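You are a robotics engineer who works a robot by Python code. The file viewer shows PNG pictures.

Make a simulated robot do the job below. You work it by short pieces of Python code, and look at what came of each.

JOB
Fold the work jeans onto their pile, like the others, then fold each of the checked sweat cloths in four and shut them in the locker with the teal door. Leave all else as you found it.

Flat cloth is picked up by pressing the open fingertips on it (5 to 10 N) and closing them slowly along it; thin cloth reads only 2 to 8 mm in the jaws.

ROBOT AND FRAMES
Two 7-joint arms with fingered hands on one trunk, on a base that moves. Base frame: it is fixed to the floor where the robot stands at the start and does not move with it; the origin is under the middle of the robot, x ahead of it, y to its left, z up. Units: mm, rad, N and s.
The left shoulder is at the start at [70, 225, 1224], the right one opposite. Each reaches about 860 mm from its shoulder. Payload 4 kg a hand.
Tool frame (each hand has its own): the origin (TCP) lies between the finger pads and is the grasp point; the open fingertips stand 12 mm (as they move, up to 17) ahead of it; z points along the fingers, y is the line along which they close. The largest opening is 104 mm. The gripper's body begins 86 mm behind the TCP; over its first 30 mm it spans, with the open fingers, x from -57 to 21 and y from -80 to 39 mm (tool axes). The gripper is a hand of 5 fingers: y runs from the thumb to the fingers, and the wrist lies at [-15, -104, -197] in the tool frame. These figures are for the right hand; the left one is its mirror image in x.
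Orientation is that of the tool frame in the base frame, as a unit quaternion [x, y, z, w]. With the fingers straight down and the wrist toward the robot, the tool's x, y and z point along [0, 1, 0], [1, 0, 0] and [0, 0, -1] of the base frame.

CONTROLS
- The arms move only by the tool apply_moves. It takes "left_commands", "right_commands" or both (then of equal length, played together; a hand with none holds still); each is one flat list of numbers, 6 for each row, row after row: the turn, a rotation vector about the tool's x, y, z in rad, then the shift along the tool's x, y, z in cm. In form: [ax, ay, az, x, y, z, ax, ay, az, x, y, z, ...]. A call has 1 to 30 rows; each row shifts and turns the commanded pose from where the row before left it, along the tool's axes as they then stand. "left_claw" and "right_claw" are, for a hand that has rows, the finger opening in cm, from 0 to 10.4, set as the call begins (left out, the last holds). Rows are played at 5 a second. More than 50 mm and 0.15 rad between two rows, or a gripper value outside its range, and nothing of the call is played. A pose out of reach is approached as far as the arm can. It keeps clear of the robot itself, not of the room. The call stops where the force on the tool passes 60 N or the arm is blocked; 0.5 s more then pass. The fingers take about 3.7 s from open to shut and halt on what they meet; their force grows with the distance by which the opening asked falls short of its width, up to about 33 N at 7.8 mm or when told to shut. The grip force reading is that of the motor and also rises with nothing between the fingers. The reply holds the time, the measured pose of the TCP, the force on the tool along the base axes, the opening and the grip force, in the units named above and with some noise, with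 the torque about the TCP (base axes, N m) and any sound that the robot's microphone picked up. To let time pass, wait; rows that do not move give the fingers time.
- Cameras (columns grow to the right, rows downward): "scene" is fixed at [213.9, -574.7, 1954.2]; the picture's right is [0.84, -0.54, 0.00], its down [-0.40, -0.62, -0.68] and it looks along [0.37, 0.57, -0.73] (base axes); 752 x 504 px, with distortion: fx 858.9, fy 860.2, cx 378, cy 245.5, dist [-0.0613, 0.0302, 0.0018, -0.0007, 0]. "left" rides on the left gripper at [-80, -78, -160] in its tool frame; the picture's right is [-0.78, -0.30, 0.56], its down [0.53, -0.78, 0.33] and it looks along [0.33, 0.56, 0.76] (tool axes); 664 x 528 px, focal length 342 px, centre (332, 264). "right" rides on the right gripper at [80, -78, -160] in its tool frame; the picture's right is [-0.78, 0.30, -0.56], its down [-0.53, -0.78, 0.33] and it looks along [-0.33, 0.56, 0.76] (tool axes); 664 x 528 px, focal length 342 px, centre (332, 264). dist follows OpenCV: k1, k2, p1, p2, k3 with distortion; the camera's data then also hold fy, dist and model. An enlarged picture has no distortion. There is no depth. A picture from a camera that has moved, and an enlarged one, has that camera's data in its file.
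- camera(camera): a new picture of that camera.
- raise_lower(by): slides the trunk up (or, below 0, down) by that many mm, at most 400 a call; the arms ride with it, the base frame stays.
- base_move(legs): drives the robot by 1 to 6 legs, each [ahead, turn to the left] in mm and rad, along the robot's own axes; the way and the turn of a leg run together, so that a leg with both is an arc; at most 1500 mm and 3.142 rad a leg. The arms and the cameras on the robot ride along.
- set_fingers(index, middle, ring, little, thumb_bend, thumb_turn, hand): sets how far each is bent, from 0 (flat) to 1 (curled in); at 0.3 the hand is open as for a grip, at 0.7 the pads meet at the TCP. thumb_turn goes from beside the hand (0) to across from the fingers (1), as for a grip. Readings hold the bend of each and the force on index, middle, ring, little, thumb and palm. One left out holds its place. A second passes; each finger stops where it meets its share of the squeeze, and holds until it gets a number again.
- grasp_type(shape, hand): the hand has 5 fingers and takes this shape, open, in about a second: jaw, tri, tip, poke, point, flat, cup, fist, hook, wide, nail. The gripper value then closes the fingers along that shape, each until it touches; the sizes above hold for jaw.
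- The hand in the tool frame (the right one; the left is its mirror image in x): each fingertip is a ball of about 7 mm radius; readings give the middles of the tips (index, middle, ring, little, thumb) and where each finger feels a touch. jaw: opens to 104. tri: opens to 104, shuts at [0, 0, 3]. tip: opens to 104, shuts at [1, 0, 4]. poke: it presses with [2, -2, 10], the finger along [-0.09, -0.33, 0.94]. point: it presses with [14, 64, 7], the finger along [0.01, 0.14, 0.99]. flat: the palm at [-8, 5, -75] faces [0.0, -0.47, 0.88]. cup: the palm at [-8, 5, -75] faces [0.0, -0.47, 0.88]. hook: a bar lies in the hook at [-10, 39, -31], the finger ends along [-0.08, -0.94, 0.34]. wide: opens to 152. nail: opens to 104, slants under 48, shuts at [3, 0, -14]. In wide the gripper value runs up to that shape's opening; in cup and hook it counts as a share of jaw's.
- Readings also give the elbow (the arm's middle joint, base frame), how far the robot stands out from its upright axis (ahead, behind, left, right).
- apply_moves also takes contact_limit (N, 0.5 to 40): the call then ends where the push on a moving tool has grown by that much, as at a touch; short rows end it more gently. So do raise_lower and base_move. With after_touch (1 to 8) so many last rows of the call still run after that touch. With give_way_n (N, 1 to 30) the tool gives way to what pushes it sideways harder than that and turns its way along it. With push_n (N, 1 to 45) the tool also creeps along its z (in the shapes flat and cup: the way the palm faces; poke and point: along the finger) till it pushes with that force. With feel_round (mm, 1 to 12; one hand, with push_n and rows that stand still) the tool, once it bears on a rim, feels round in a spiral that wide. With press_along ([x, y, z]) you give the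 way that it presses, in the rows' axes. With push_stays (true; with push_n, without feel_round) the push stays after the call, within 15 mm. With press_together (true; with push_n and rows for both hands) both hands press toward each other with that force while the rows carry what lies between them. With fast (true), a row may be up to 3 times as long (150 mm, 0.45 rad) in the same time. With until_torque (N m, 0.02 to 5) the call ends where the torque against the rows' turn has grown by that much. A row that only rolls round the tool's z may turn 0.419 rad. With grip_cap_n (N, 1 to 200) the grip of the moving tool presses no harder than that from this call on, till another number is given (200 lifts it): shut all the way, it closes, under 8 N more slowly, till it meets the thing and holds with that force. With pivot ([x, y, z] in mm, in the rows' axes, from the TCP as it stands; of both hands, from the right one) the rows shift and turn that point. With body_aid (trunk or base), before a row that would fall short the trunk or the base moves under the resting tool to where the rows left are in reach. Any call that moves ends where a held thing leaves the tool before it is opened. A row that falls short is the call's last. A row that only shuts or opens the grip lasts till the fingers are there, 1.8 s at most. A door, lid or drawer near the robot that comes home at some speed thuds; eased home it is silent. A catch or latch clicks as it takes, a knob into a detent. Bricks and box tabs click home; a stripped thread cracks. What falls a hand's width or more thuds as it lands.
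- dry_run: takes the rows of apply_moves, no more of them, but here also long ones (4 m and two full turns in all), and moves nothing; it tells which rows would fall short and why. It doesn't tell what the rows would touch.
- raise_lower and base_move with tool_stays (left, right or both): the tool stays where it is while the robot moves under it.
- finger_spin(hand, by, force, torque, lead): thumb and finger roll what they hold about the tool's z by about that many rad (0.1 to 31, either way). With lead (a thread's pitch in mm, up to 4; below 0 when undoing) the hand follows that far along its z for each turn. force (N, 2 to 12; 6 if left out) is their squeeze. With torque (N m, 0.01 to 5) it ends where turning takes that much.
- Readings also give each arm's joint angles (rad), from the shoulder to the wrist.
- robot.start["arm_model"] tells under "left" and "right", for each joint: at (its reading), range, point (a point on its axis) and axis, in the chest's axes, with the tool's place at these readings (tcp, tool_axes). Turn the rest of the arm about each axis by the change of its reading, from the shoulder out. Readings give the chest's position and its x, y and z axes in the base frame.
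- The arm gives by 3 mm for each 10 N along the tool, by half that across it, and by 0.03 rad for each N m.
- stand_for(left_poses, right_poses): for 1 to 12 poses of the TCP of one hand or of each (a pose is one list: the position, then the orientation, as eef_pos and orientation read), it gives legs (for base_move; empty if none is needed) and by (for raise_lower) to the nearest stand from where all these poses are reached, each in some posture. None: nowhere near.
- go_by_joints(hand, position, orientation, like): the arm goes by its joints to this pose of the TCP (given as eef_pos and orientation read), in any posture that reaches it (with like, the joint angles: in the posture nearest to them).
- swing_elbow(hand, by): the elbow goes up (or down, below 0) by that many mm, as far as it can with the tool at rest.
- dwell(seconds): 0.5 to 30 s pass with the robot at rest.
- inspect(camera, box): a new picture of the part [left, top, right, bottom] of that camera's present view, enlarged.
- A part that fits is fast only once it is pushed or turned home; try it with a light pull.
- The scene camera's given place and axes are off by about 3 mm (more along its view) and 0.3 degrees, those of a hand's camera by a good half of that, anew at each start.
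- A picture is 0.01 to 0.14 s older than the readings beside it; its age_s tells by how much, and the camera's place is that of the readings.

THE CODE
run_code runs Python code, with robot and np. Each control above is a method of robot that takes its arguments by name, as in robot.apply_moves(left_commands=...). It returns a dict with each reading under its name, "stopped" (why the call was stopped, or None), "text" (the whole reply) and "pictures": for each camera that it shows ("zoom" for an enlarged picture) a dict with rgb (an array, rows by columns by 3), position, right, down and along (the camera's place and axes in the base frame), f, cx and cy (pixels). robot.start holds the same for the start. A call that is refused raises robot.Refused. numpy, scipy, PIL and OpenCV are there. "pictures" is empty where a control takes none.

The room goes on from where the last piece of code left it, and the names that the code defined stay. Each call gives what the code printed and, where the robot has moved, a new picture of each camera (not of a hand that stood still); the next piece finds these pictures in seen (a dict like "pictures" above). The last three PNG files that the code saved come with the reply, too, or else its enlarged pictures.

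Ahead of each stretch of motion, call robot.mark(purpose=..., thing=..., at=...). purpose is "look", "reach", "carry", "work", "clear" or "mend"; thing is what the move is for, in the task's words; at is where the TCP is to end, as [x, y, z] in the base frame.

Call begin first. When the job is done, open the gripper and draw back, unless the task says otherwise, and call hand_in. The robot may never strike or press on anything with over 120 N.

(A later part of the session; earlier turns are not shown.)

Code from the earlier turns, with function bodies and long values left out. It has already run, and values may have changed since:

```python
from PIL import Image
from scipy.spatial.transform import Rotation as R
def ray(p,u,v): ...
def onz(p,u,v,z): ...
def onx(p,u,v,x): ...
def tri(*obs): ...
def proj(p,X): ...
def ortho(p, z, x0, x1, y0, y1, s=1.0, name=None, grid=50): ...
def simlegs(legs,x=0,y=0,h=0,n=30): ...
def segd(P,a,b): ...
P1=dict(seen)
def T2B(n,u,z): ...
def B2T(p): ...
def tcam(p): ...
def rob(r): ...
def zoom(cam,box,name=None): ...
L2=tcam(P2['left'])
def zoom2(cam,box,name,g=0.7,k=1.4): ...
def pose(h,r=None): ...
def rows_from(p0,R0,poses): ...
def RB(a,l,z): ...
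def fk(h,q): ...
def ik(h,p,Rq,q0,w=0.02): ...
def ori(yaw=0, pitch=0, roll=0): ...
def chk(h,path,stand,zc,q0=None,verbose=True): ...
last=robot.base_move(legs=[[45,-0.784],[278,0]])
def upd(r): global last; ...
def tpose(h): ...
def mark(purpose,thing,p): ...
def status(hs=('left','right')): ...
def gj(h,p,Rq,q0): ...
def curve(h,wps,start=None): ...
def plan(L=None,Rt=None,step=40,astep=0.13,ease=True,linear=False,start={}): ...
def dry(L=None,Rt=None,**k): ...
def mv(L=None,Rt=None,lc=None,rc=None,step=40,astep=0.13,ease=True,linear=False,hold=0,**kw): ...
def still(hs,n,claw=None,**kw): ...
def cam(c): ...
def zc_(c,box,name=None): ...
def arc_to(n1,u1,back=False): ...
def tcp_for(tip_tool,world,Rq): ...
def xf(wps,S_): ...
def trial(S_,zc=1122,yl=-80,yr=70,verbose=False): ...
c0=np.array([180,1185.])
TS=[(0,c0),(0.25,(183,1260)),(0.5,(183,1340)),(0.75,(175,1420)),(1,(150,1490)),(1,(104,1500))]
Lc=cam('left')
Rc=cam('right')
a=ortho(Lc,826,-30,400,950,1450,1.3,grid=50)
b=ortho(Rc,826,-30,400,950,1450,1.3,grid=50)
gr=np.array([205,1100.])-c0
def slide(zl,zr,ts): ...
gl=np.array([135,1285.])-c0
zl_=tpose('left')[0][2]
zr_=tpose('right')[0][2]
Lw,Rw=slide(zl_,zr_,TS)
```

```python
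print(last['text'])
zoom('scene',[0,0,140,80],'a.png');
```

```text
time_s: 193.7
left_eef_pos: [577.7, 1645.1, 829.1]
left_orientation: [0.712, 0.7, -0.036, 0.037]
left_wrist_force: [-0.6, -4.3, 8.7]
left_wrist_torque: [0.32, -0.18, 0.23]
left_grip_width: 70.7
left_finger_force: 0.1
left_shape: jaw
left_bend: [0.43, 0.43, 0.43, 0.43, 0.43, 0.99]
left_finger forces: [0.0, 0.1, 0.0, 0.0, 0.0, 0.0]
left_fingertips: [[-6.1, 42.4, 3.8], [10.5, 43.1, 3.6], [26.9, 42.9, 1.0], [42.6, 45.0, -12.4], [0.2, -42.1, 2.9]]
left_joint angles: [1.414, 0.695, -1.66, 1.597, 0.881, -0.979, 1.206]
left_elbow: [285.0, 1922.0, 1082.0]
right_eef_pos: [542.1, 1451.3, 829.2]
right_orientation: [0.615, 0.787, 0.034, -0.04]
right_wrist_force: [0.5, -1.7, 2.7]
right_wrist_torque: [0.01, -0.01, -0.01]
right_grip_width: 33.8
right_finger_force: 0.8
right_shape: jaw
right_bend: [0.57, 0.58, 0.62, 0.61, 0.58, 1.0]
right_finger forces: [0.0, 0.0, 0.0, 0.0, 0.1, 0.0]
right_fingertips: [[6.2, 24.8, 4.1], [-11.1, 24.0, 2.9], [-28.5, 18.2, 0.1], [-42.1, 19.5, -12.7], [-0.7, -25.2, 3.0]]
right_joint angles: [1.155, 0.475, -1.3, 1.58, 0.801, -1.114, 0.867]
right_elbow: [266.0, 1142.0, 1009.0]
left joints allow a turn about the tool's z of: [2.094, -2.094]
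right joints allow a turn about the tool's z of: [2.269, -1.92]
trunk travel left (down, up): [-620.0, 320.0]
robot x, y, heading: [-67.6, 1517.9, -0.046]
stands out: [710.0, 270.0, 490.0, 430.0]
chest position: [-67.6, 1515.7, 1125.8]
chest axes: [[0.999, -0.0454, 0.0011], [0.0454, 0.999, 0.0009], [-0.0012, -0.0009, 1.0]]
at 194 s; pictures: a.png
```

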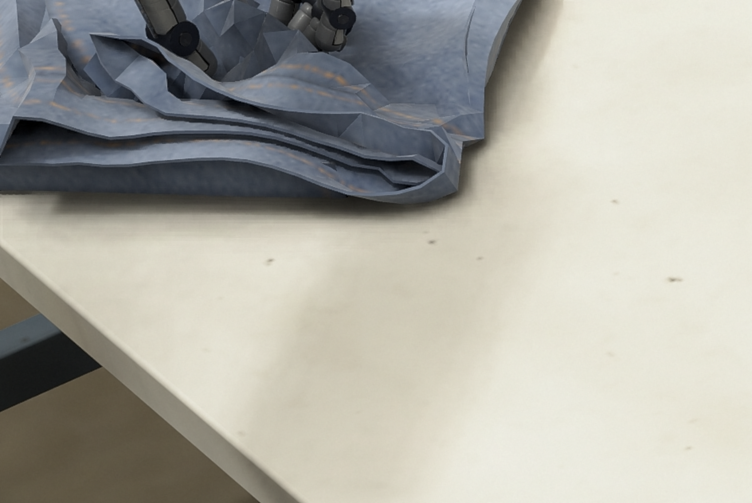

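```python
still(('right',),7,claw=70,push_n=4)
status(('right',))
zl_=tpose('left')[0][2];zr_=tpose('right')[0][2]
Lw,Rw=slide(zl_,zr_,TS)
zoom('right',[150,200,520,528],'a.png')
mv(Lw[3:5],Rw[3:5],step=18,astep=0.08,push_n=5,lc=70,rc=70)
status()
Lc=cam('left');Rc=cam('right')
a=ortho(Lc,820,-100,400,1250,1850,1.1,grid=50);b=ortho(Rc,820,-100,400,1250,1850,1.1,grid=50)
Image.fromarray(np.hstack([a,b])).save('b.png')
```

```text
t 195.6 stopped None rob [-4.42206e+02  1.43871e+03 -2.38000e-01] zc 1125.8
  right [ 143.5 1257.   828.3] y [1.   0.05 0.  ] z [-0.    0.1  -0.99] F [-0.2 -2.   3.1] w 33.8 gf 0.6 [0.0, 0.0, 0.0, 0.0, 0.0, 0.1] q [ 1.15  0.48 -1.3   1.58  0.8  -1.11  0.87] elb [-187. 1006. 1008.]
t 198.7 stopped None rob [-4.42206e+02  1.43871e+03 -2.38000e-01] zc 1125.8
  left [ 245.6 1546.6  829.1] y [ 0.59 -0.81  0.  ] z [-0.08 -0.07 -0.99] F [ 0.5 -5.1  6. ] w 49.5 gf 1.6 [0.0, 0.1, 0.0, 0.0, 0.1, 0.0] q [ 1.32  0.86 -1.48  1.24  1.81 -0.85 -0.44] elb [ -46. 1816. 1070.]
  right [  69.2 1457.   829. ] y [ 0.78 -0.63 -0.  ] z [ 0.06  0.08 -0.99] F [ 1.  -2.6  2.9] w 33.0 gf 0.9 [0.0, 0.1, 0.1, 0.1, 0.0, 0.0] q [ 1.04 -0.17 -1.36  1.48  0.34 -1.9   1.81] elb [-136. 1208.  967.]
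at 199 s; pictures: scene, right, left, a.png, b.png
```

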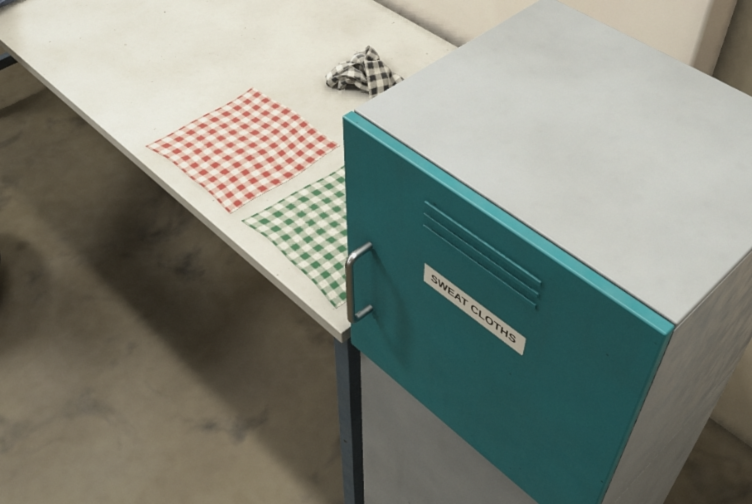

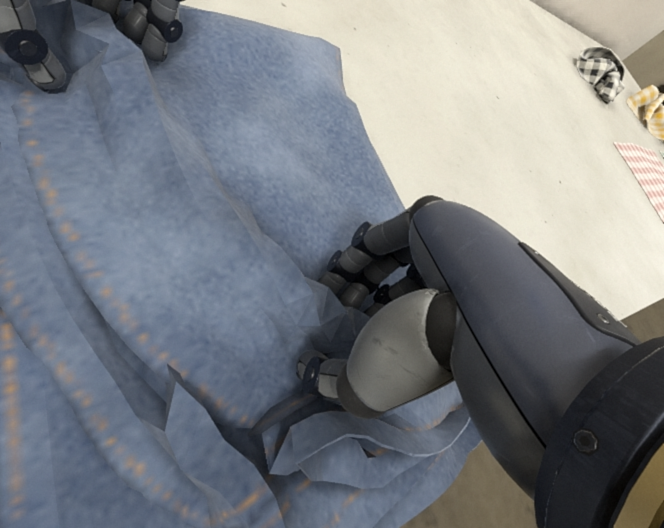

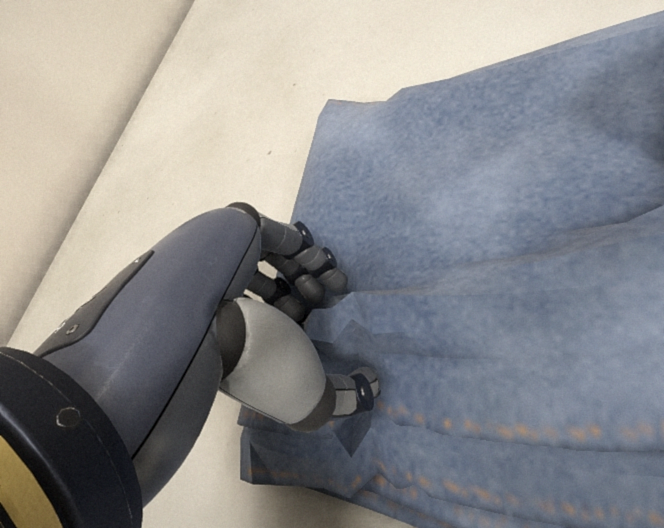

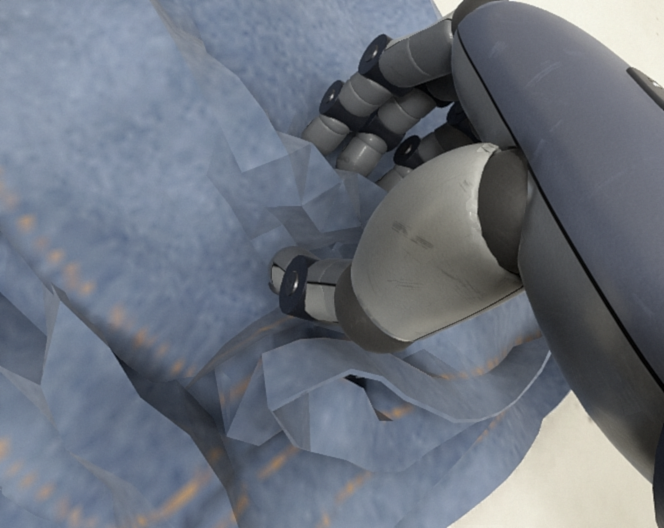

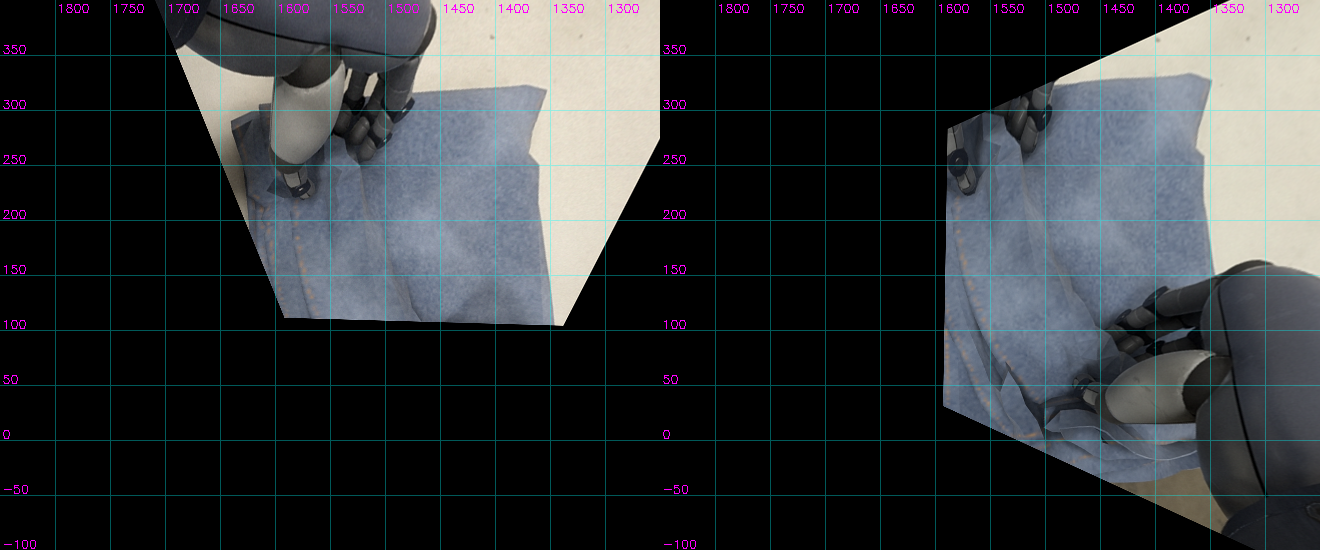

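```python
pl,Rl=tpose('left');pr,Rr=tpose('right')
mv([(pl+[-42,6,0],Rl)],[(pr+[-42,6,0],Rr)],step=14,push_n=4)
mark('clear','work jeans',(0,1560,950))
pl,Rl=tpose('left');pr,Rr=tpose('right')
mv([(pl+[0,0,40],Rl),((120,1600,950),ori(-25,15,-5))],[(pr+[0,0,40],Rr),((-30,1380,940),ori(-15,15,5))],step=25,lc=75,rc=75)
status()
Lc=cam('left');Rc=cam('right')
a=ortho(Lc,820,-120,380,1250,1850,1.1,grid=50);b=ortho(Rc,820,-120,380,1250,1850,1.1,grid=50)
Image.fromarray(np.hstack([a,b])).save('b.png')
```

```text
t 202.4 stopped None rob [-4.42206e+02  1.43871e+03 -2.38000e-01] zc 1124.3
  left [ 119.5 1599.4  950.7] y [ 0.87 -0.41  0.26] z [ 0.19 -0.19 -0.96] F [ 2.6 -0.7  1. ] w 75.3 gf 0.1 [0.1, 0.1, 0.0, 0.1, 0.0, 0.0] q [ 1.44  1.46 -1.47  2.22  1.01 -0.78  0.8 ] elb [-188. 1943. 1119.]
  right [ -31.1 1379.9  937.7] y [ 0.93 -0.25  0.26] z [ 0.27  0.02 -0.96] F [ 0.1  0.6 -1.9] w 76.5 gf 0.2 [0.1, 0.1, 0.0, 0.1, 0.0, 0.0] q [ 1.66  0.18 -1.73  2.28  0.73 -1.82  2.11] elb [-117. 1088. 1152.]
at 202 s; pictures: scene, right, left, b.png
```

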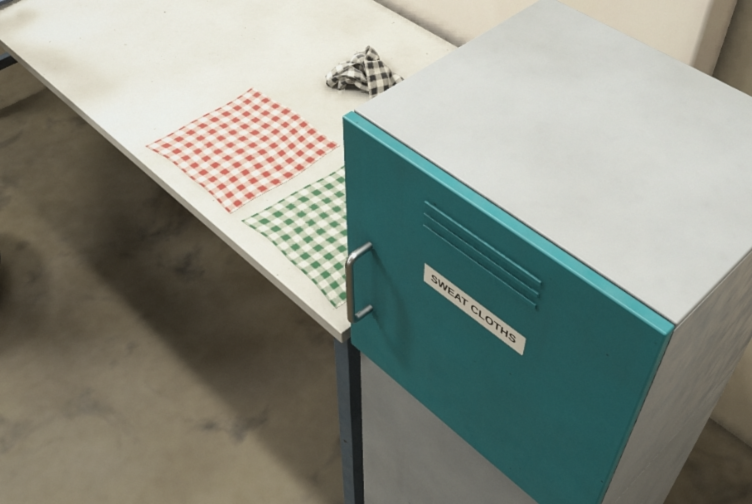

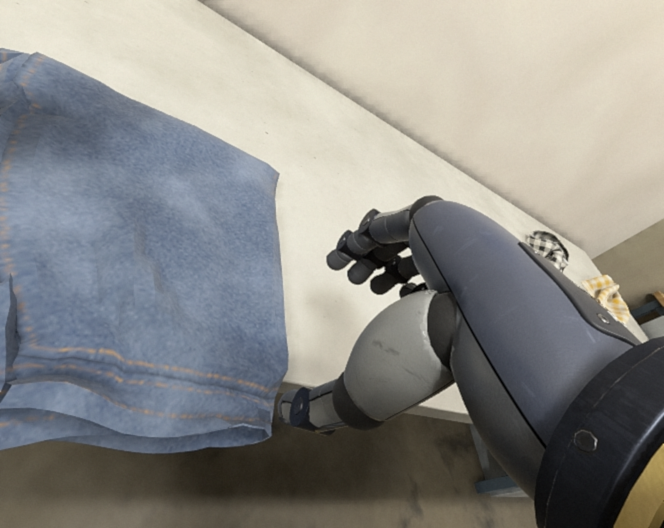

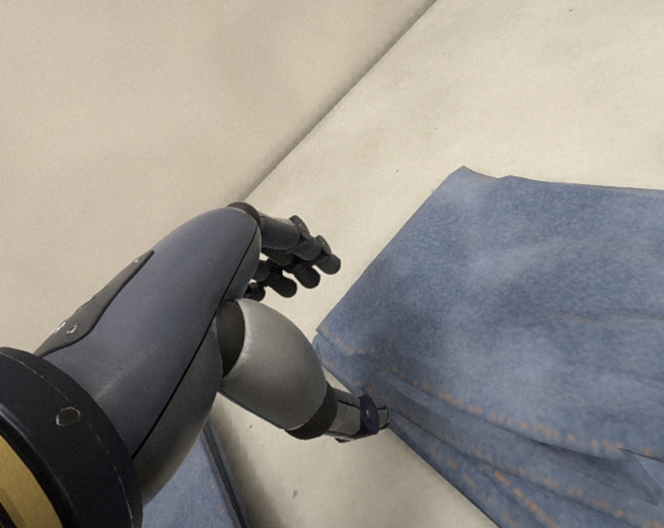

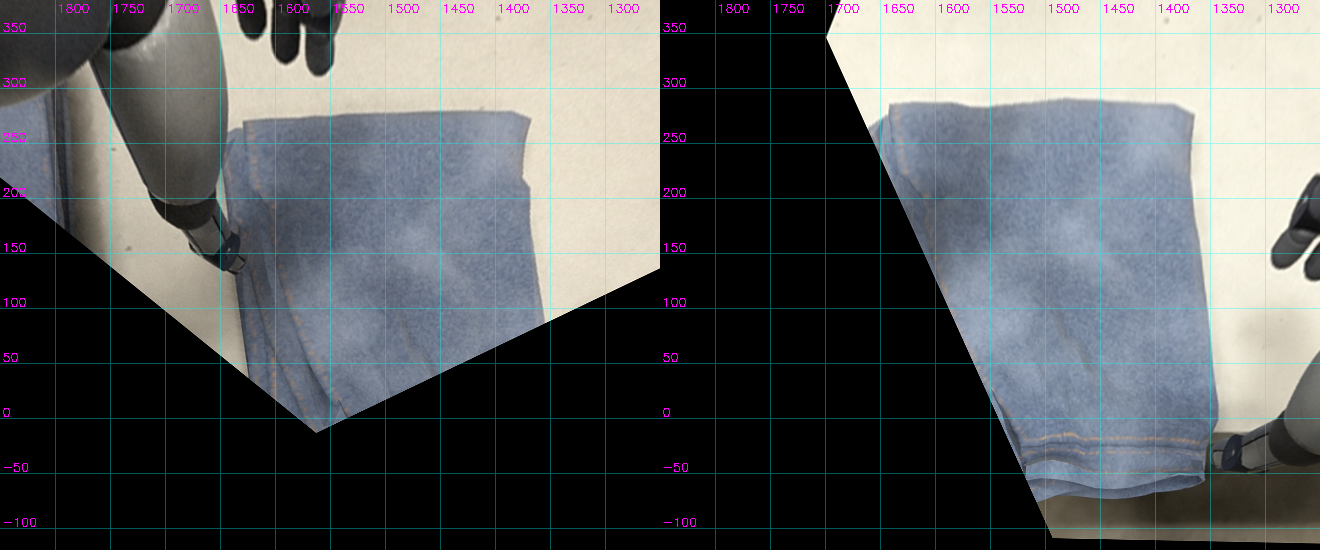

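```python
print('shelf feet',onz(L2,318,317,0).round(),onz(tcam(P1['right']),298,126,0).round(),onz(tcam(P1['left']),441,76,0).round())
GL=ori(3,72,-20);GR=ori(3,72,20)
print(GL.apply([0,0,1]),GL.apply([15,-104,-197]),GL.apply([-80,-78,-160]),GR.apply([80,-78,-160]))
Lw=[((0,1570,950),ori(-10,35,-12)),((-110,1535,870),ori(0,62,-18)),((-115,1522,815),GL),((-35,1522,805),GL)]
Rw=[((-80,1385,920),ori(-5,35,12)),((-120,1398,865),ori(0,62,18)),((-115,1402,815),GR),((-35,1402,805),GR)]
dry(Lw,Rw)
chk('left',Lw,rob(last),1125);chk('right',Rw,rob(last),1125);
```

```text
shelf feet [-274. 2702.    0.] [-271. 2716.    0.] [-282. 2709.    0.]
[ 0.91037596 -0.29477873 -0.29038099] [-207.30296217   70.7208793   -43.29017335] [-191.78284478  -30.53116721  -19.26624704] [-193.92361428   10.31714823  -19.26624704]
12 rows: ['left hand would fall short: row 3, 4, 5, 6, 7, 8, 9 (row 3: joint 4 at its end (1 is at the shoulder); short by 36.0 mm and 0.122 rad; another posture of the arm reaches the last pose; with body_aid the robot looks for a place from which the rows are in reach)', 'right hand would fall short: row 4, 5, 6, 7, 8, 9 (row 4: joint 4, 6 at its end (1 is at the shoulder); short by 5.0 mm and 0.035 rad; another posture of the arm reaches the last pose; with body_aid the robot looks for a place from which the rows are in reach)']
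[   0 1570  950] 49.8 0.23 [ 1.19  1.69 -1.76  2.48 -0.62 -0.53  2.18] elb [-262. 1966. 1129.]
[-110 1535  870] 0.0 0.0 [ 0.33  1.   -1.9   2.42 -1.67 -1.75  1.87] elb [-202. 1887.  939.]
[-115 1522  815] 0.0 0.0 [ 0.3   0.83 -1.89  2.09 -1.78 -1.86  1.97] elb [-206. 1851.  898.]
[ -35 1522  805] 0.0 0.0 [ 0.42  0.87 -1.8   2.02 -1.6  -1.74  2.12] elb [-178. 1854.  917.]
[ -80 1385  920] 8.8 0.03 [ 1.75 -0.04 -2.2   2.48  0.23 -1.98  2.51] elb [-104. 1154. 1171.]
[-120 1398  865] 0.0 0.0 [ 1.1   0.22 -2.44  2.27 -1.1  -1.98  1.96] elb [-167. 1080.  963.]
[-115 1402  815] 0.0 0.0 [ 1.02  0.2  -2.54  1.97 -1.29 -1.94  2.12] elb [-178. 1088.  941.]
[ -35 1402  805] 0.0 0.0 [ 1.1   0.2  -2.45  1.82 -1.16 -1.78  2.31] elb [-165. 1084.  963.]
at 202 s; pictures: scene
```

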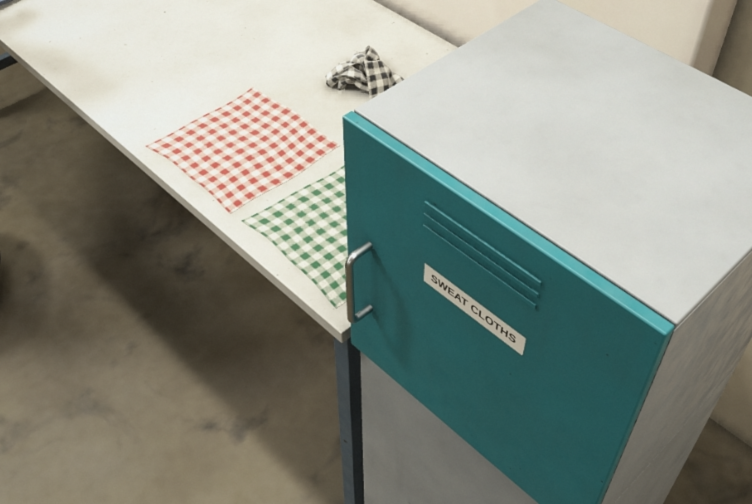

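```python
mark('reach','work jeans',(-120,1462,812))
upd(robot.base_move(legs=[[-185,0.14]]))
status()
Lw=[((-115,1580,890),ori(-5,50,-16)),((-120,1522,812),GL)]
Rw=[((-150,1415,880),ori(-2,50,16)),((-120,1402,812),GR)]
dry(Lw+[((-30,1522,805),GL)],Rw+[((-30,1402,805),GR)])
chk('left',Lw,rob(last),1125);chk('right',Rw,rob(last),1125);
```

```text
t 204.0 stopped None rob [-6.295600e+02  1.471664e+03 -1.000000e-01] zc 1124.2
  left [ -93.4 1706.8  949. ] y [ 0.92 -0.29  0.25] z [ 0.21 -0.16 -0.96] F [ 1.3 -0.1  0.3] w 75.3 gf 0.0 [0.0, 0.0, 0.1, 0.0, 0.0, 0.0] q [ 1.44  1.46 -1.47  2.21  1.02 -0.78  0.8 ] elb [-448. 2004. 1118.]
  right [-211.5 1469.3  935.9] y [ 0.96 -0.12  0.25] z [ 0.26  0.06 -0.96] F [-0.8  1.8 -0.7] w 76.5 gf 0.1 [0.0, 0.0, 0.0, 0.2, 0.1, 0.1] q [ 1.66  0.17 -1.73  2.27  0.73 -1.82  2.11] elb [-260. 1169. 1151.]
12 rows: ['every row is in reach']
[-115 1580  890] 0.0 0.0 [ 0.8   1.09 -1.52  2.31 -0.78 -1.08  1.98] elb [-387. 1959. 1008.]
[-120 1522  812] 0.0 0.0 [ 0.63  0.69 -1.67  1.82 -1.4  -1.43  2.19] elb [-364. 1868.  908.]
[-150 1415  880] 0.0 0.0 [ 1.6   0.27 -2.43  2.21 -0.37 -1.77  2.44] elb [-270. 1134. 1119.]
[-120 1402  812] 0.0 0.0 [ 1.29  0.28 -2.54  1.72 -0.97 -1.78  2.57] elb [-290. 1130. 1020.]
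at 204 s; pictures: scene, right, left
```

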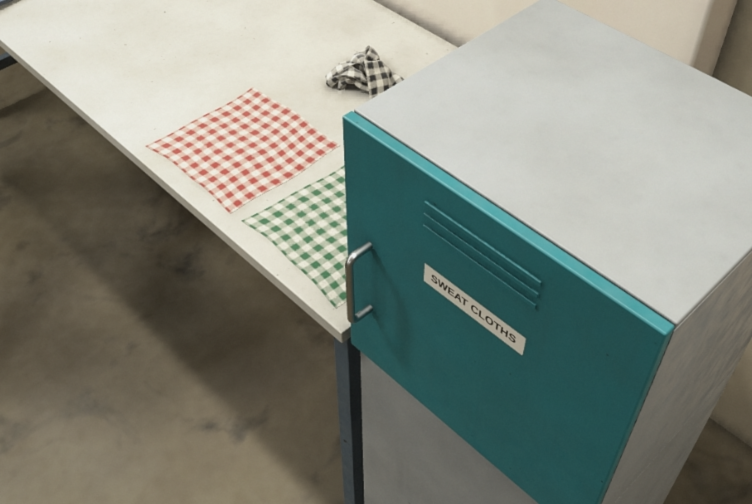

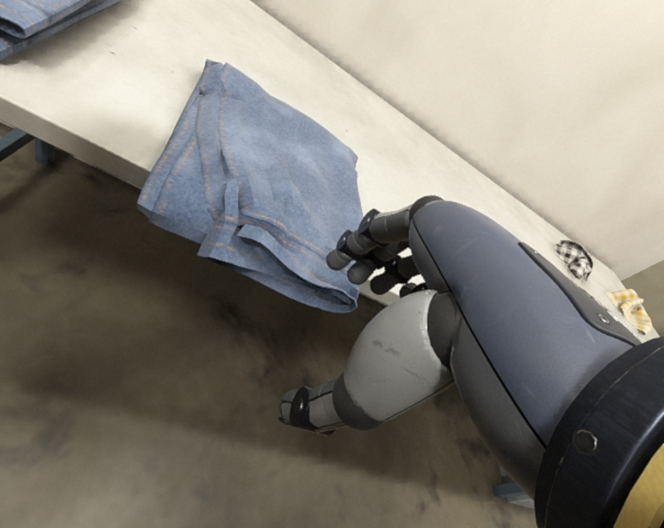

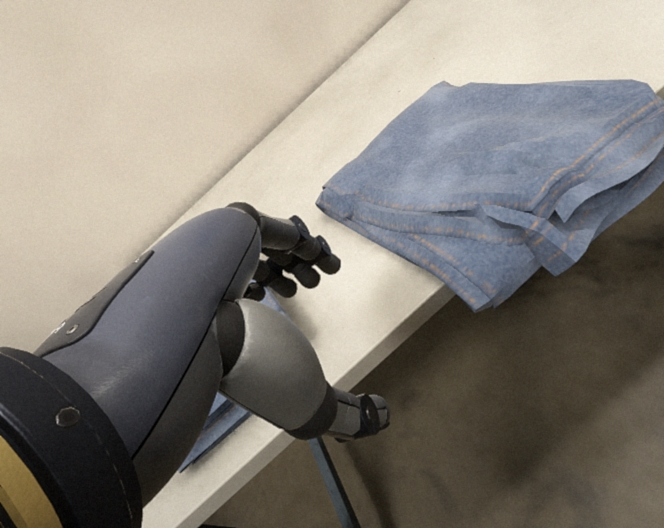

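```python
Lc=cam('left');Rc=cam('right')
print('knee outer corner',tri((Lc,474,312),(Rc,137,206)),'waist outer corner',tri((Lc,556,276),(Rc,198,254)),'top layer tip',tri((Lc,555,208),(Rc,237,230)),'back right',tri((Lc,445,82),(Rc,357,158)))
mv(Lw,Rw,step=35,lc=85,rc=85)
status()
```

```text
knee outer corner (array([ -38.6, 1619.3,  777.8]), [1.4, 1.4]) waist outer corner (array([ -65.5, 1544.9,  777.1]), [2.1, 2.1]) top layer tip (array([ -52.7, 1518.9,  829.4]), [4.0, 4.0]) back right (array([ 267.7, 1368.1,  818. ]), [2.0, 2.0])
t 206.5 stopped None rob [-6.294620e+02  1.471645e+03 -1.000000e-01] zc 1124.5
  left [-122.1 1522.   813.5] y [0.31 0.02 0.95] z [ 0.91 -0.29 -0.29] F [ 1.4 -1.1 -0.8] w 85.5 gf 0.1 [0.1, 0.0, 0.0, 0.0, 0.1, 0.0] q [ 0.61  0.7  -1.66  1.83 -1.42 -1.43  2.18] elb [-367. 1868.  907.]
  right [-121.6 1402.3  812.7] y [0.31 0.02 0.95] z [ 0.87  0.39 -0.29] F [ 1.  -1.1 -1.1] w 83.4 gf 0.1 [0.0, 0.1, 0.0, 0.0, 0.1, 0.1] q [ 1.16  0.42 -2.32  1.73 -1.14 -1.61  2.47] elb [-319. 1090.  989.]
at 206 s; pictures: scene, right, left
```

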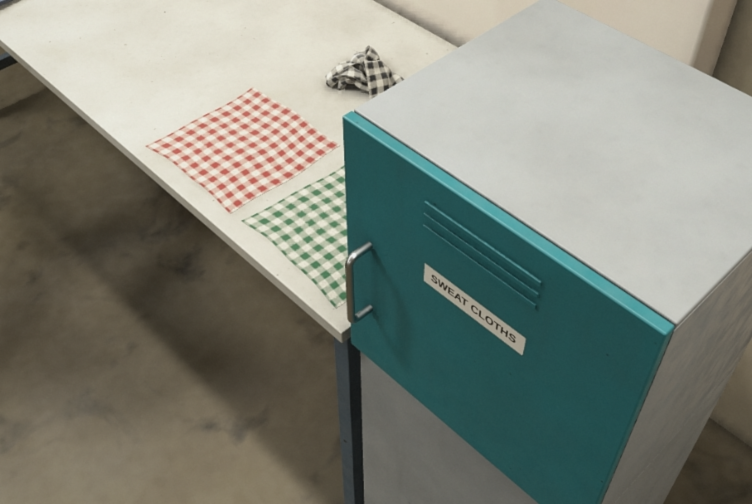

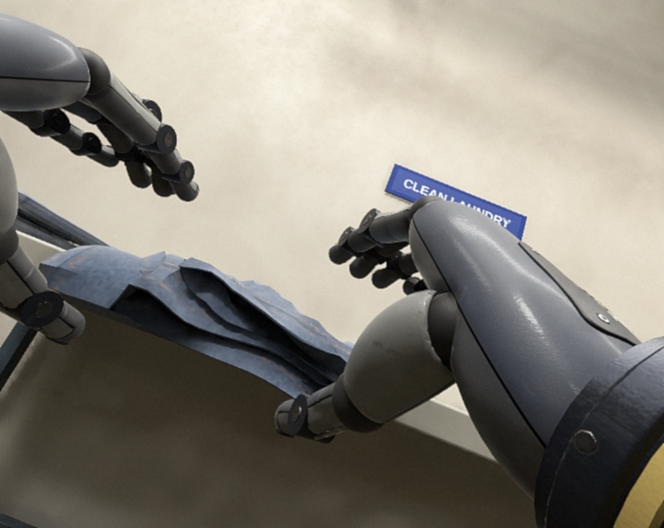

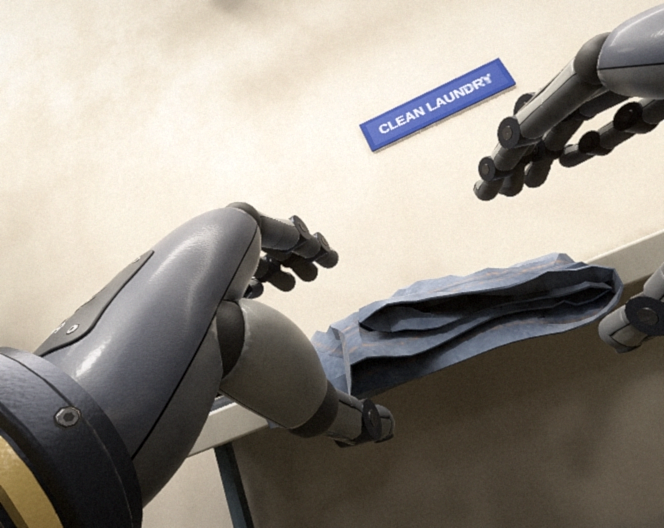

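```python
mark('reach','work jeans',(-20,1462,811))
mv([((-90,1522,797),GL),((-6,1522,797),GL)],[((-90,1405,797),GR),((-6,1405,797),GR)],step=16,lc=95,rc=95,contact_limit=12)
status()
a=zoom('left',[200,150,664,500]);b=zoom('right',[0,150,464,500])
Image.fromarray(np.hstack([a['rgb'],b['rgb']])).save('a.png')
```

```text
t 211.7 stopped None rob [-6.294620e+02  1.471645e+03 -1.000000e-01] zc 1123.8
  left [  -5.2 1522.6  797. ] y [0.31 0.02 0.95] z [ 0.91 -0.3  -0.29] F [ 2.2 -1.9 -1.1] w 96.0 gf 0.0 [0.0, 0.0, 0.1, 0.0, 0.1, 0.1] q [ 0.75  0.59 -1.61  1.47 -1.34 -1.25  2.41] elb [-327. 1833.  915.]
  right [  -5.4 1404.9  797.5] y [0.31 0.02 0.95] z [ 0.88  0.39 -0.29] F [ 0.4 -0.7 -2.6] w 93.9 gf 0.1 [0.1, 0.0, 0.0, 0.0, 0.0, 0.0] q [ 1.07  0.35 -2.07  1.3  -1.2  -1.29  2.67] elb [-319. 1115.  964.]
at 212 s; pictures: scene, right, left, a.png
```

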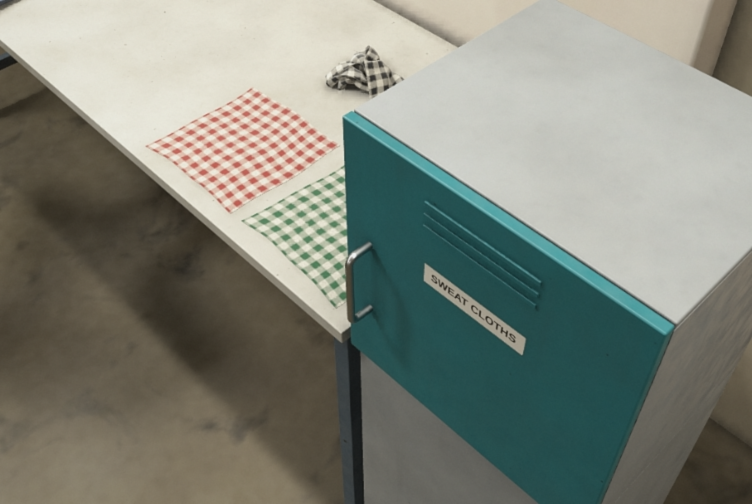

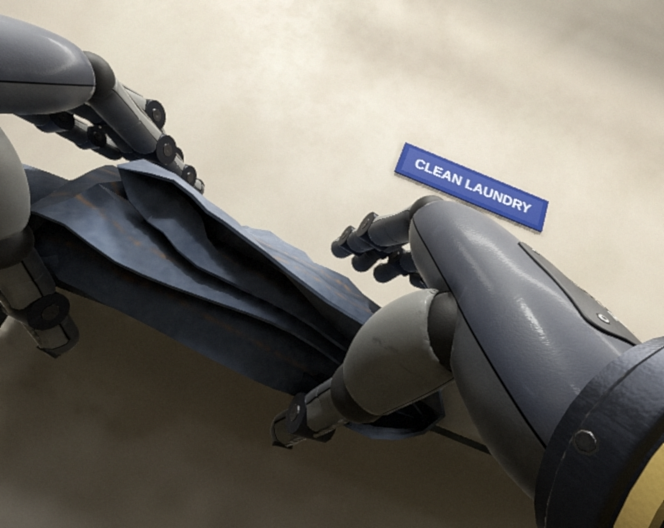

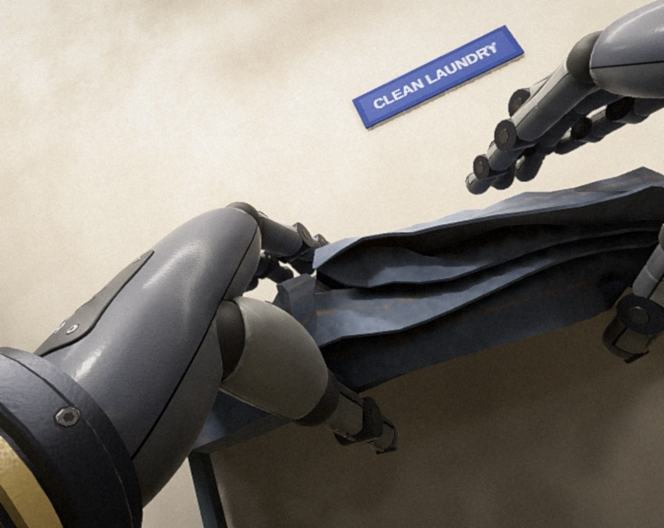

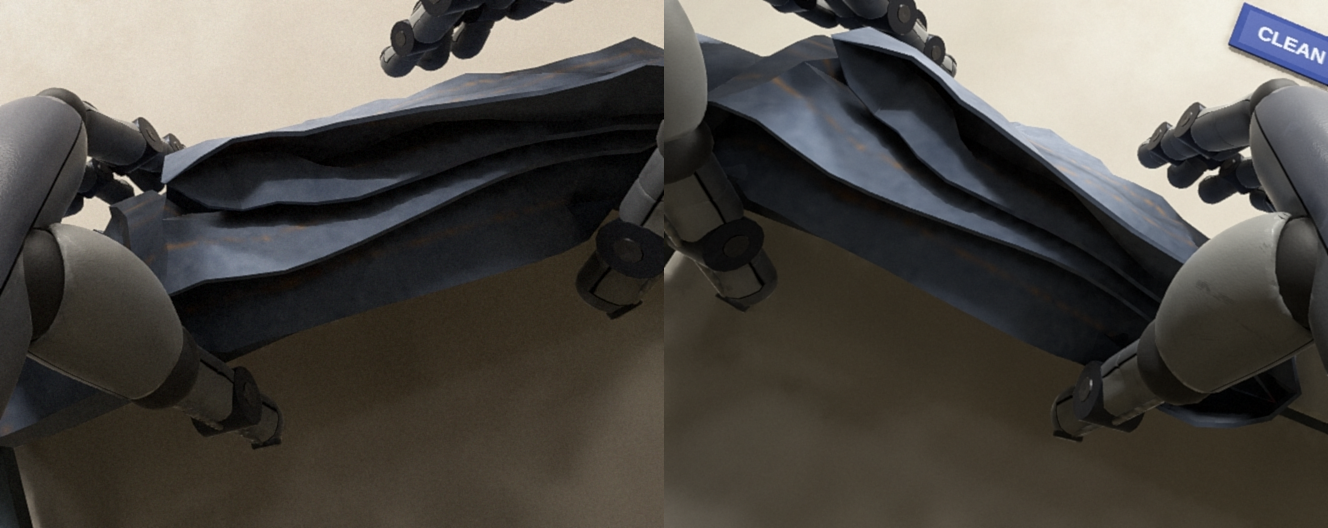

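```python
mv([((-20,1521,811),GL)],[((-20,1407,811),GR)],step=1.25,ease=False,hold=3,lc=0,rc=0)
status();print(last['left_fingertips'],last['right_fingertips'])
```

```text
t 216.2 stopped None rob [-6.294620e+02  1.471645e+03 -1.000000e-01] zc 1123.8
  left [ -20.  1521.2  811. ] y [0.31 0.01 0.95] z [ 0.91 -0.29 -0.3 ] F [ 3.7 -3.   2.1] w 10.0 gf 32.5 [0.0, 0.0, 0.1, 0.0, 0.0, 0.0] q [ 0.74  0.62 -1.59  1.57 -1.32 -1.25  2.34] elb [-331. 1843.  918.]
  right [ -20.1 1407.   813.6] y [0.31 0.02 0.95] z [ 0.88  0.38 -0.29] F [1.8 0.4 1.4] w 0.0 gf 32.8 [0.0, 0.0, 0.0, 0.0, 0.0, 0.1] q [ 1.09  0.39 -2.05  1.42 -1.19 -1.3   2.6 ] elb [-322. 1103.  971.]
[[-5.0, 27.3, 6.2], [12.7, 18.6, 7.7], [27.1, 23.5, -0.5], [41.7, 26.7, -12.5], [-2.3, 2.3, -1.4]] [[5.9, 6.9, 4.7], [-12.0, 3.3, 4.7], [-28.6, 2.3, 1.8], [-42.4, 1.6, -12.6], [-0.4, -14.4, 2.3]]
at 216 s; pictures: scene, right, left
```

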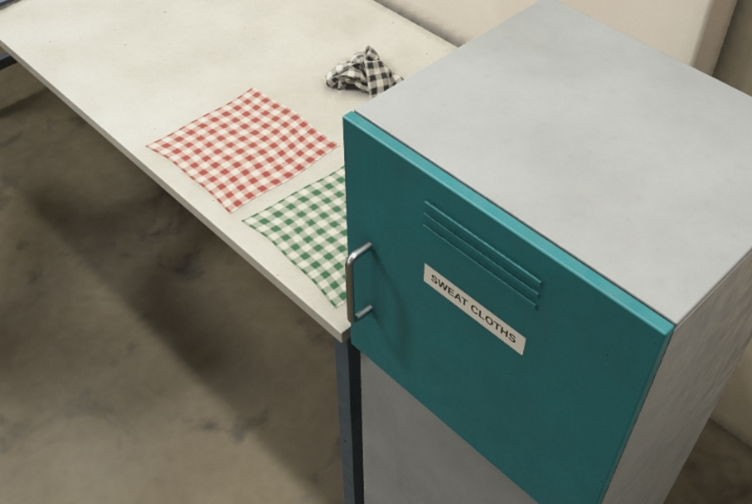

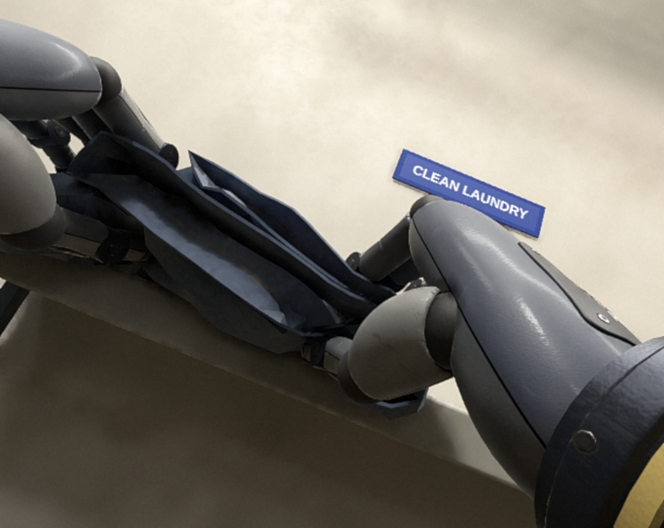

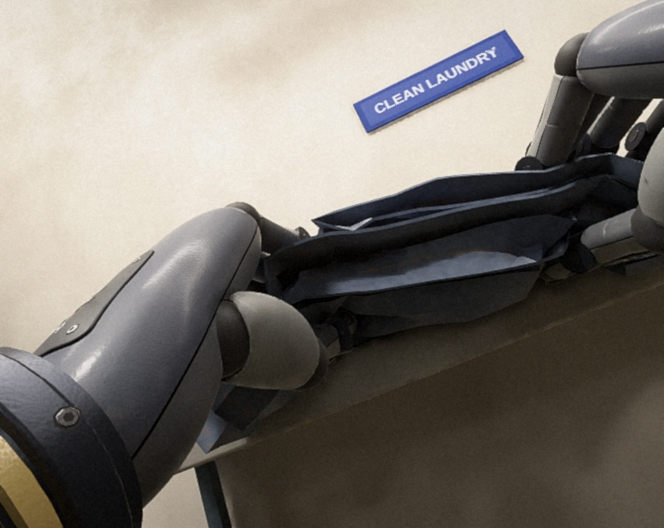

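```python
def GLp(p,y=3): return ori(y,p,-20)
def GRp(p,y=3): return ori(y,p,20)
mark('carry','work jeans',(200,1465,1200))
mv([((-12,1521,860),GLp(68)),((30,1521,950),GLp(58))],[((-12,1407,862),GRp(68)),((30,1407,952),GRp(58))],step=20)
status()
```

```text
t 218.8 stopped None rob [-6.294620e+02  1.471645e+03 -1.000000e-01] zc 1124.3
  left [  31.1 1521.   948.3] y [0.53 0.03 0.85] z [ 0.81 -0.3  -0.5 ] F [ 1.4 -2.2 -7.5] w 5.5 gf 33.4 [0.1, 0.0, 0.0, 0.0, 0.0, 0.0] q [ 1.02  0.76 -1.42  1.9  -0.65 -1.02  1.94] elb [-300. 1877.  994.]
  right [  31.6 1406.8  949. ] y [0.54 0.03 0.84] z [ 0.77  0.39 -0.5 ] F [ 0.8  0.  -2.6] w 0.0 gf 32.8 [0.1, 0.1, 0.0, 0.0, 0.0, 0.1] q [ 1.44  0.52 -1.93  1.72 -0.64 -0.95  2.34] elb [-306. 1062. 1080.]
at 219 s; pictures: scene, right, left
```

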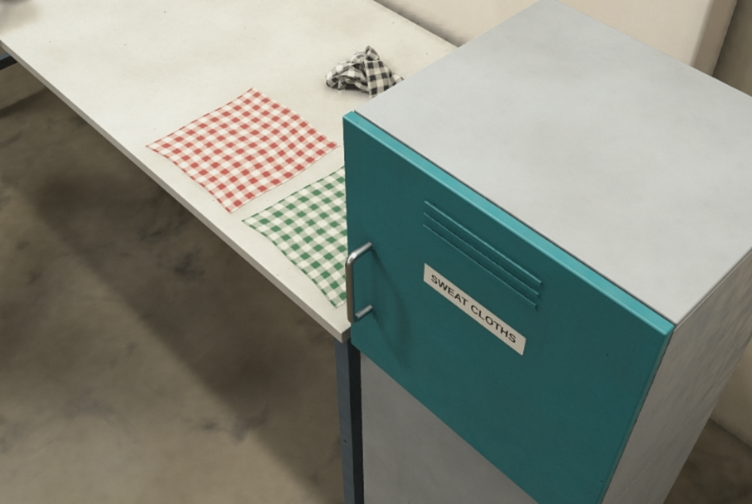

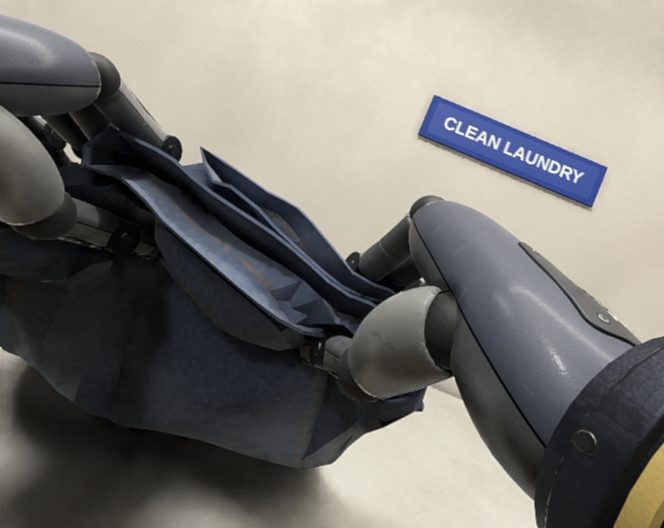

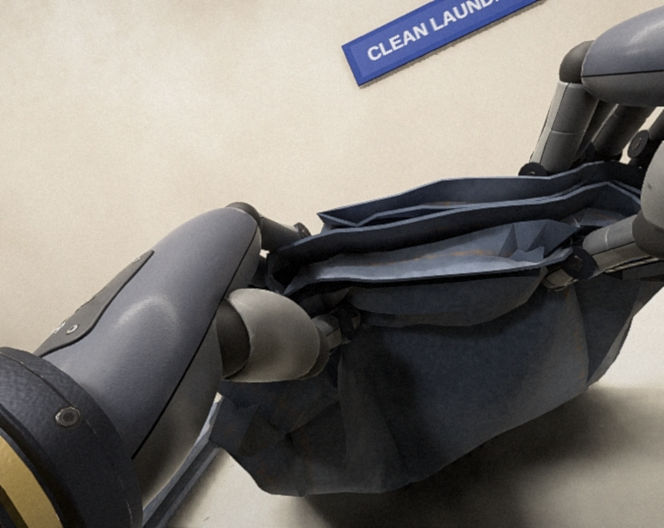

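```python
Lw=[((100,1521,1060),GLp(50)),((150,1521,1150),GLp(45)),((160,1521,1215),GLp(45))]
Rw=[((100,1407,1061),GRp(50)),((150,1407,1151),GRp(45)),((160,1407,1216),GRp(45))]
dry(Lw,Rw,step=25)
mv(Lw,Rw,step=25,hold=2)
status()
```

```text
14 rows: ['every row is in reach']
t 223.2 stopped None rob [-6.294620e+02  1.471645e+03 -1.000000e-01] zc 1124.6
  left [ 159.6 1521.4 1214.7] y [0.71 0.03 0.71] z [ 0.68 -0.31 -0.67] F [ 1.8 -4.5 -5.5] w 3.9 gf 32.4 [0.1, 0.1, 0.0, 0.0, 0.0, 0.0] q [ 1.73  0.57 -1.37  1.38  0.55 -0.81  1.27] elb [-238. 1819. 1175.]
  right [ 158.9 1406.3 1216.8] y [0.7  0.04 0.71] z [ 0.65  0.38 -0.66] F [ 1.4  1.4 -2.8] w 0.0 gf 33.7 [0.0, 0.1, 0.1, 0.0, 0.0, 0.0] q [ 2.17  0.19 -2.24  1.1   0.62 -0.22  1.99] elb [-310. 1163. 1298.]
at 223 s; pictures: scene, right, left
```

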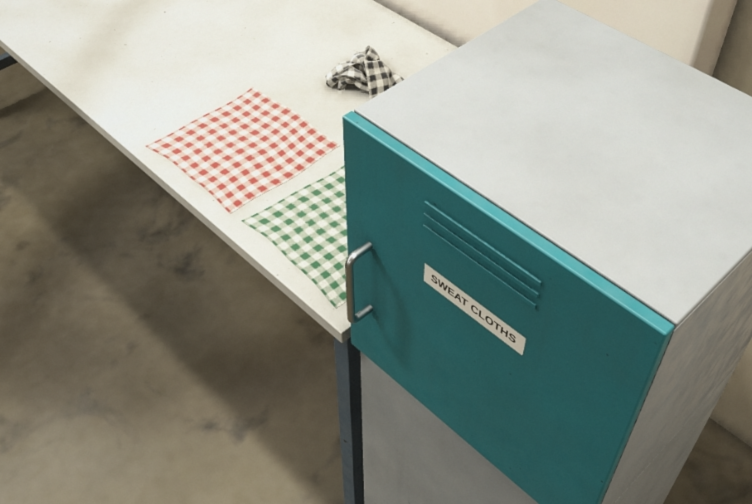

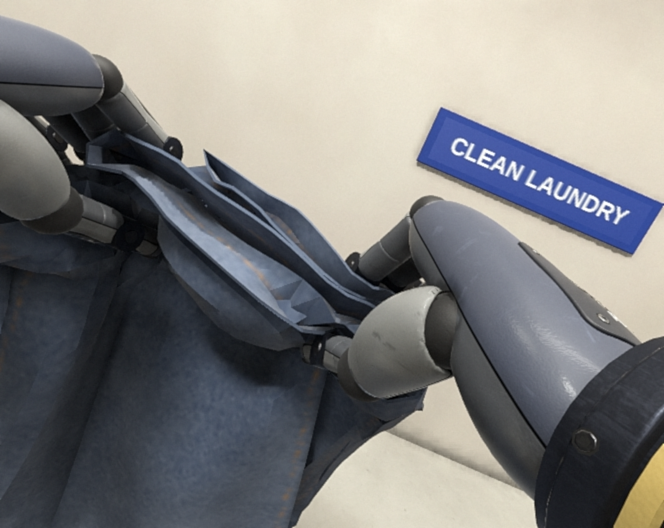

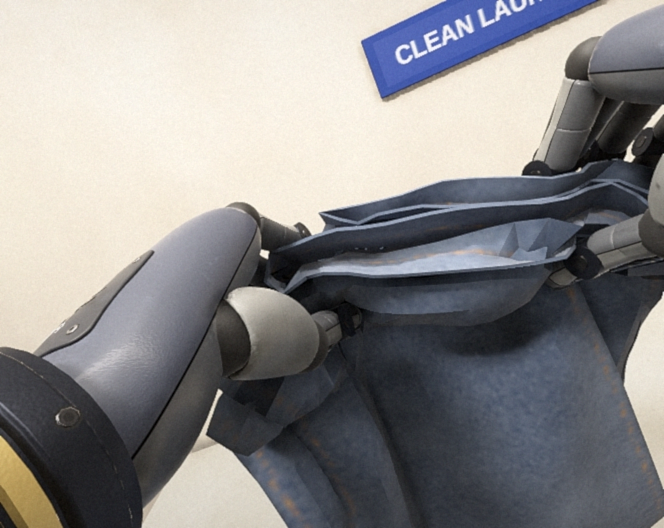

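```python
n,u,h=rob(last)
legs=[[0,1.42],[455,-0.58],[0,-0.80]]
T=simlegs(legs,n,u,h);print(T[-1].round(2))
H=np.stack([T[:,0]+786*np.cos(T[:,2])-71*np.sin(T[:,2]),T[:,1]+786*np.sin(T[:,2])+71*np.cos(T[:,2])],1);print(H.max(0),H[-1])
mark('carry','work jeans',(380,1885,1215))
upd(robot.base_move(legs=legs))
status()
```

```text
[-3.98490e+02  1.85628e+03 -6.00000e-02]
[ 390.35225532 2438.70981748] [ 390.35225532 1880.03231271]
t 232.4 stopped None rob [-4.044120e+02  1.859021e+03 -5.700000e-02] zc 1124.6
  left [ 386.2 1945.1 1214.5] y [0.71 0.06 0.7 ] z [ 0.69 -0.28 -0.67] F [ 2.6 -3.3 -8.3] w 3.1 gf 33.1 [0.1, 0.0, 0.1, 0.0, 0.0, 0.1] q [ 1.73  0.57 -1.36  1.38  0.56 -0.81  1.26] elb [ -25. 2224. 1174.]
  right [ 390.1 1830.1 1216.2] y [0.7  0.07 0.71] z [ 0.63  0.4  -0.67] F [ 1.7  1.8 -2.4] w 0.0 gf 33.2 [0.0, 0.1, 0.0, 0.0, 0.0, 0.0] q [ 2.17  0.19 -2.25  1.1   0.64 -0.23  1.98] elb [ -67. 1568. 1299.]
at 233 s; pictures: scene, right, left
```

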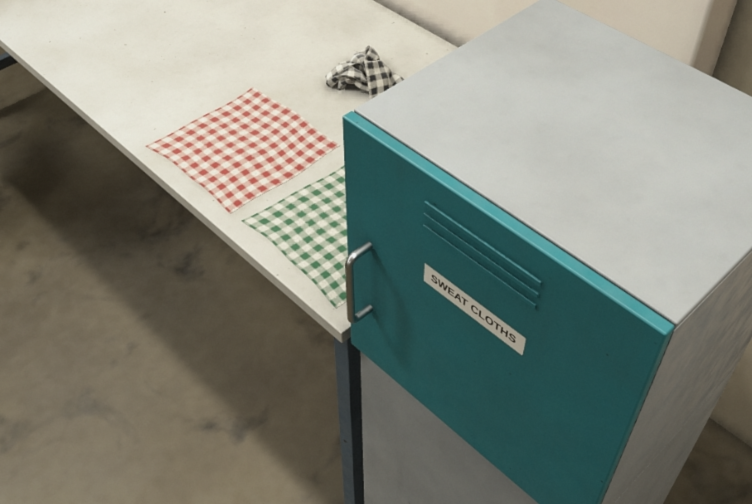

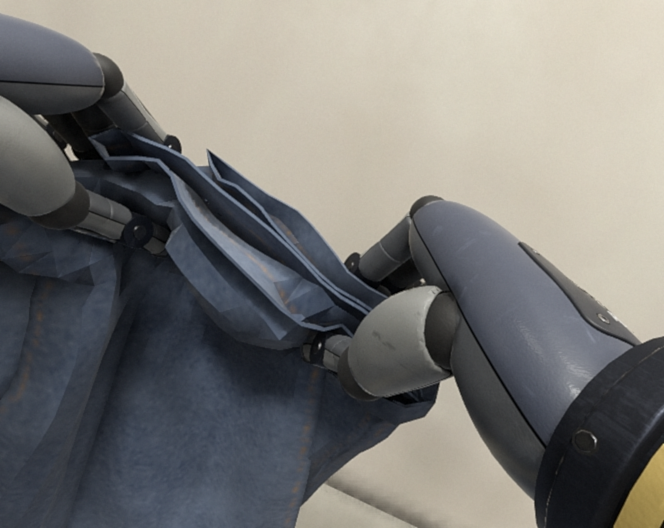

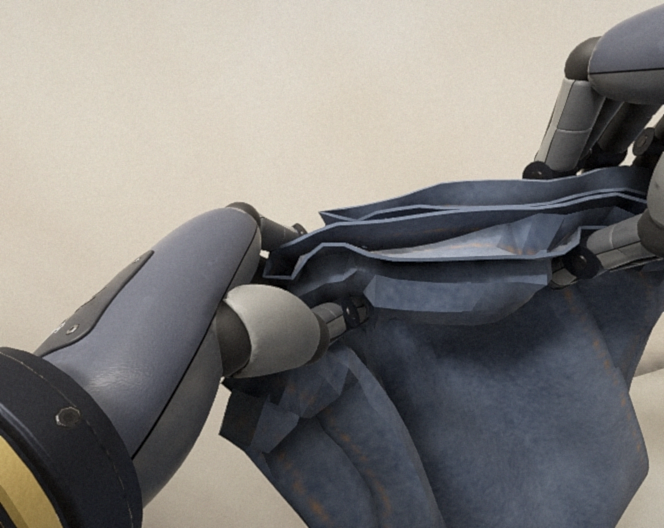

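```python
P_=[(402,1922,1175,45),(398,1922,1148,45),(330,1915,1098,48),(230,1905,1018,52),(145,1895,935,56),(102,1891,888,56)]
Lw=[((n_,u_+57,z_),GLp(p_,4)) for n_,u_,z_,p_ in P_];Rw=[((n_+1,u_-57,z_+1),GRp(p_,4)) for n_,u_,z_,p_ in P_]
dry(Lw,Rw,step=25)
mark('carry','work jeans',(102,1891,888))
mv(Lw[:4],Rw[:4],step=25)
status()
```

```text
21 rows: ['every row is in reach']
t 239.1 stopped None rob [-4.044120e+02  1.859021e+03 -5.700000e-02] zc 1124.7
  left [ 229.1 1961.3 1018.2] y [0.62 0.04 0.79] z [ 0.76 -0.29 -0.58] F [ 4.5 -2.  -4.3] w 3.2 gf 33.3 [0.0, 0.1, 0.0, 0.0, 0.1, 0.0] q [ 1.12  0.91 -1.31  2.13 -0.26 -1.02  1.72] elb [-105. 2315. 1034.]
  right [ 231.6 1848.1 1018.7] y [0.62 0.04 0.78] z [ 0.71  0.39 -0.58] F [ 1.  -0.3 -2.4] w 0.0 gf 32.5 [0.0, 0.1, 0.1, 0.0, 0.1, 0.0] q [ 1.66  0.51 -1.92  1.92 -0.23 -1.04  2.15] elb [ -53. 1469. 1144.]
at 239 s; pictures: scene, right, left
```

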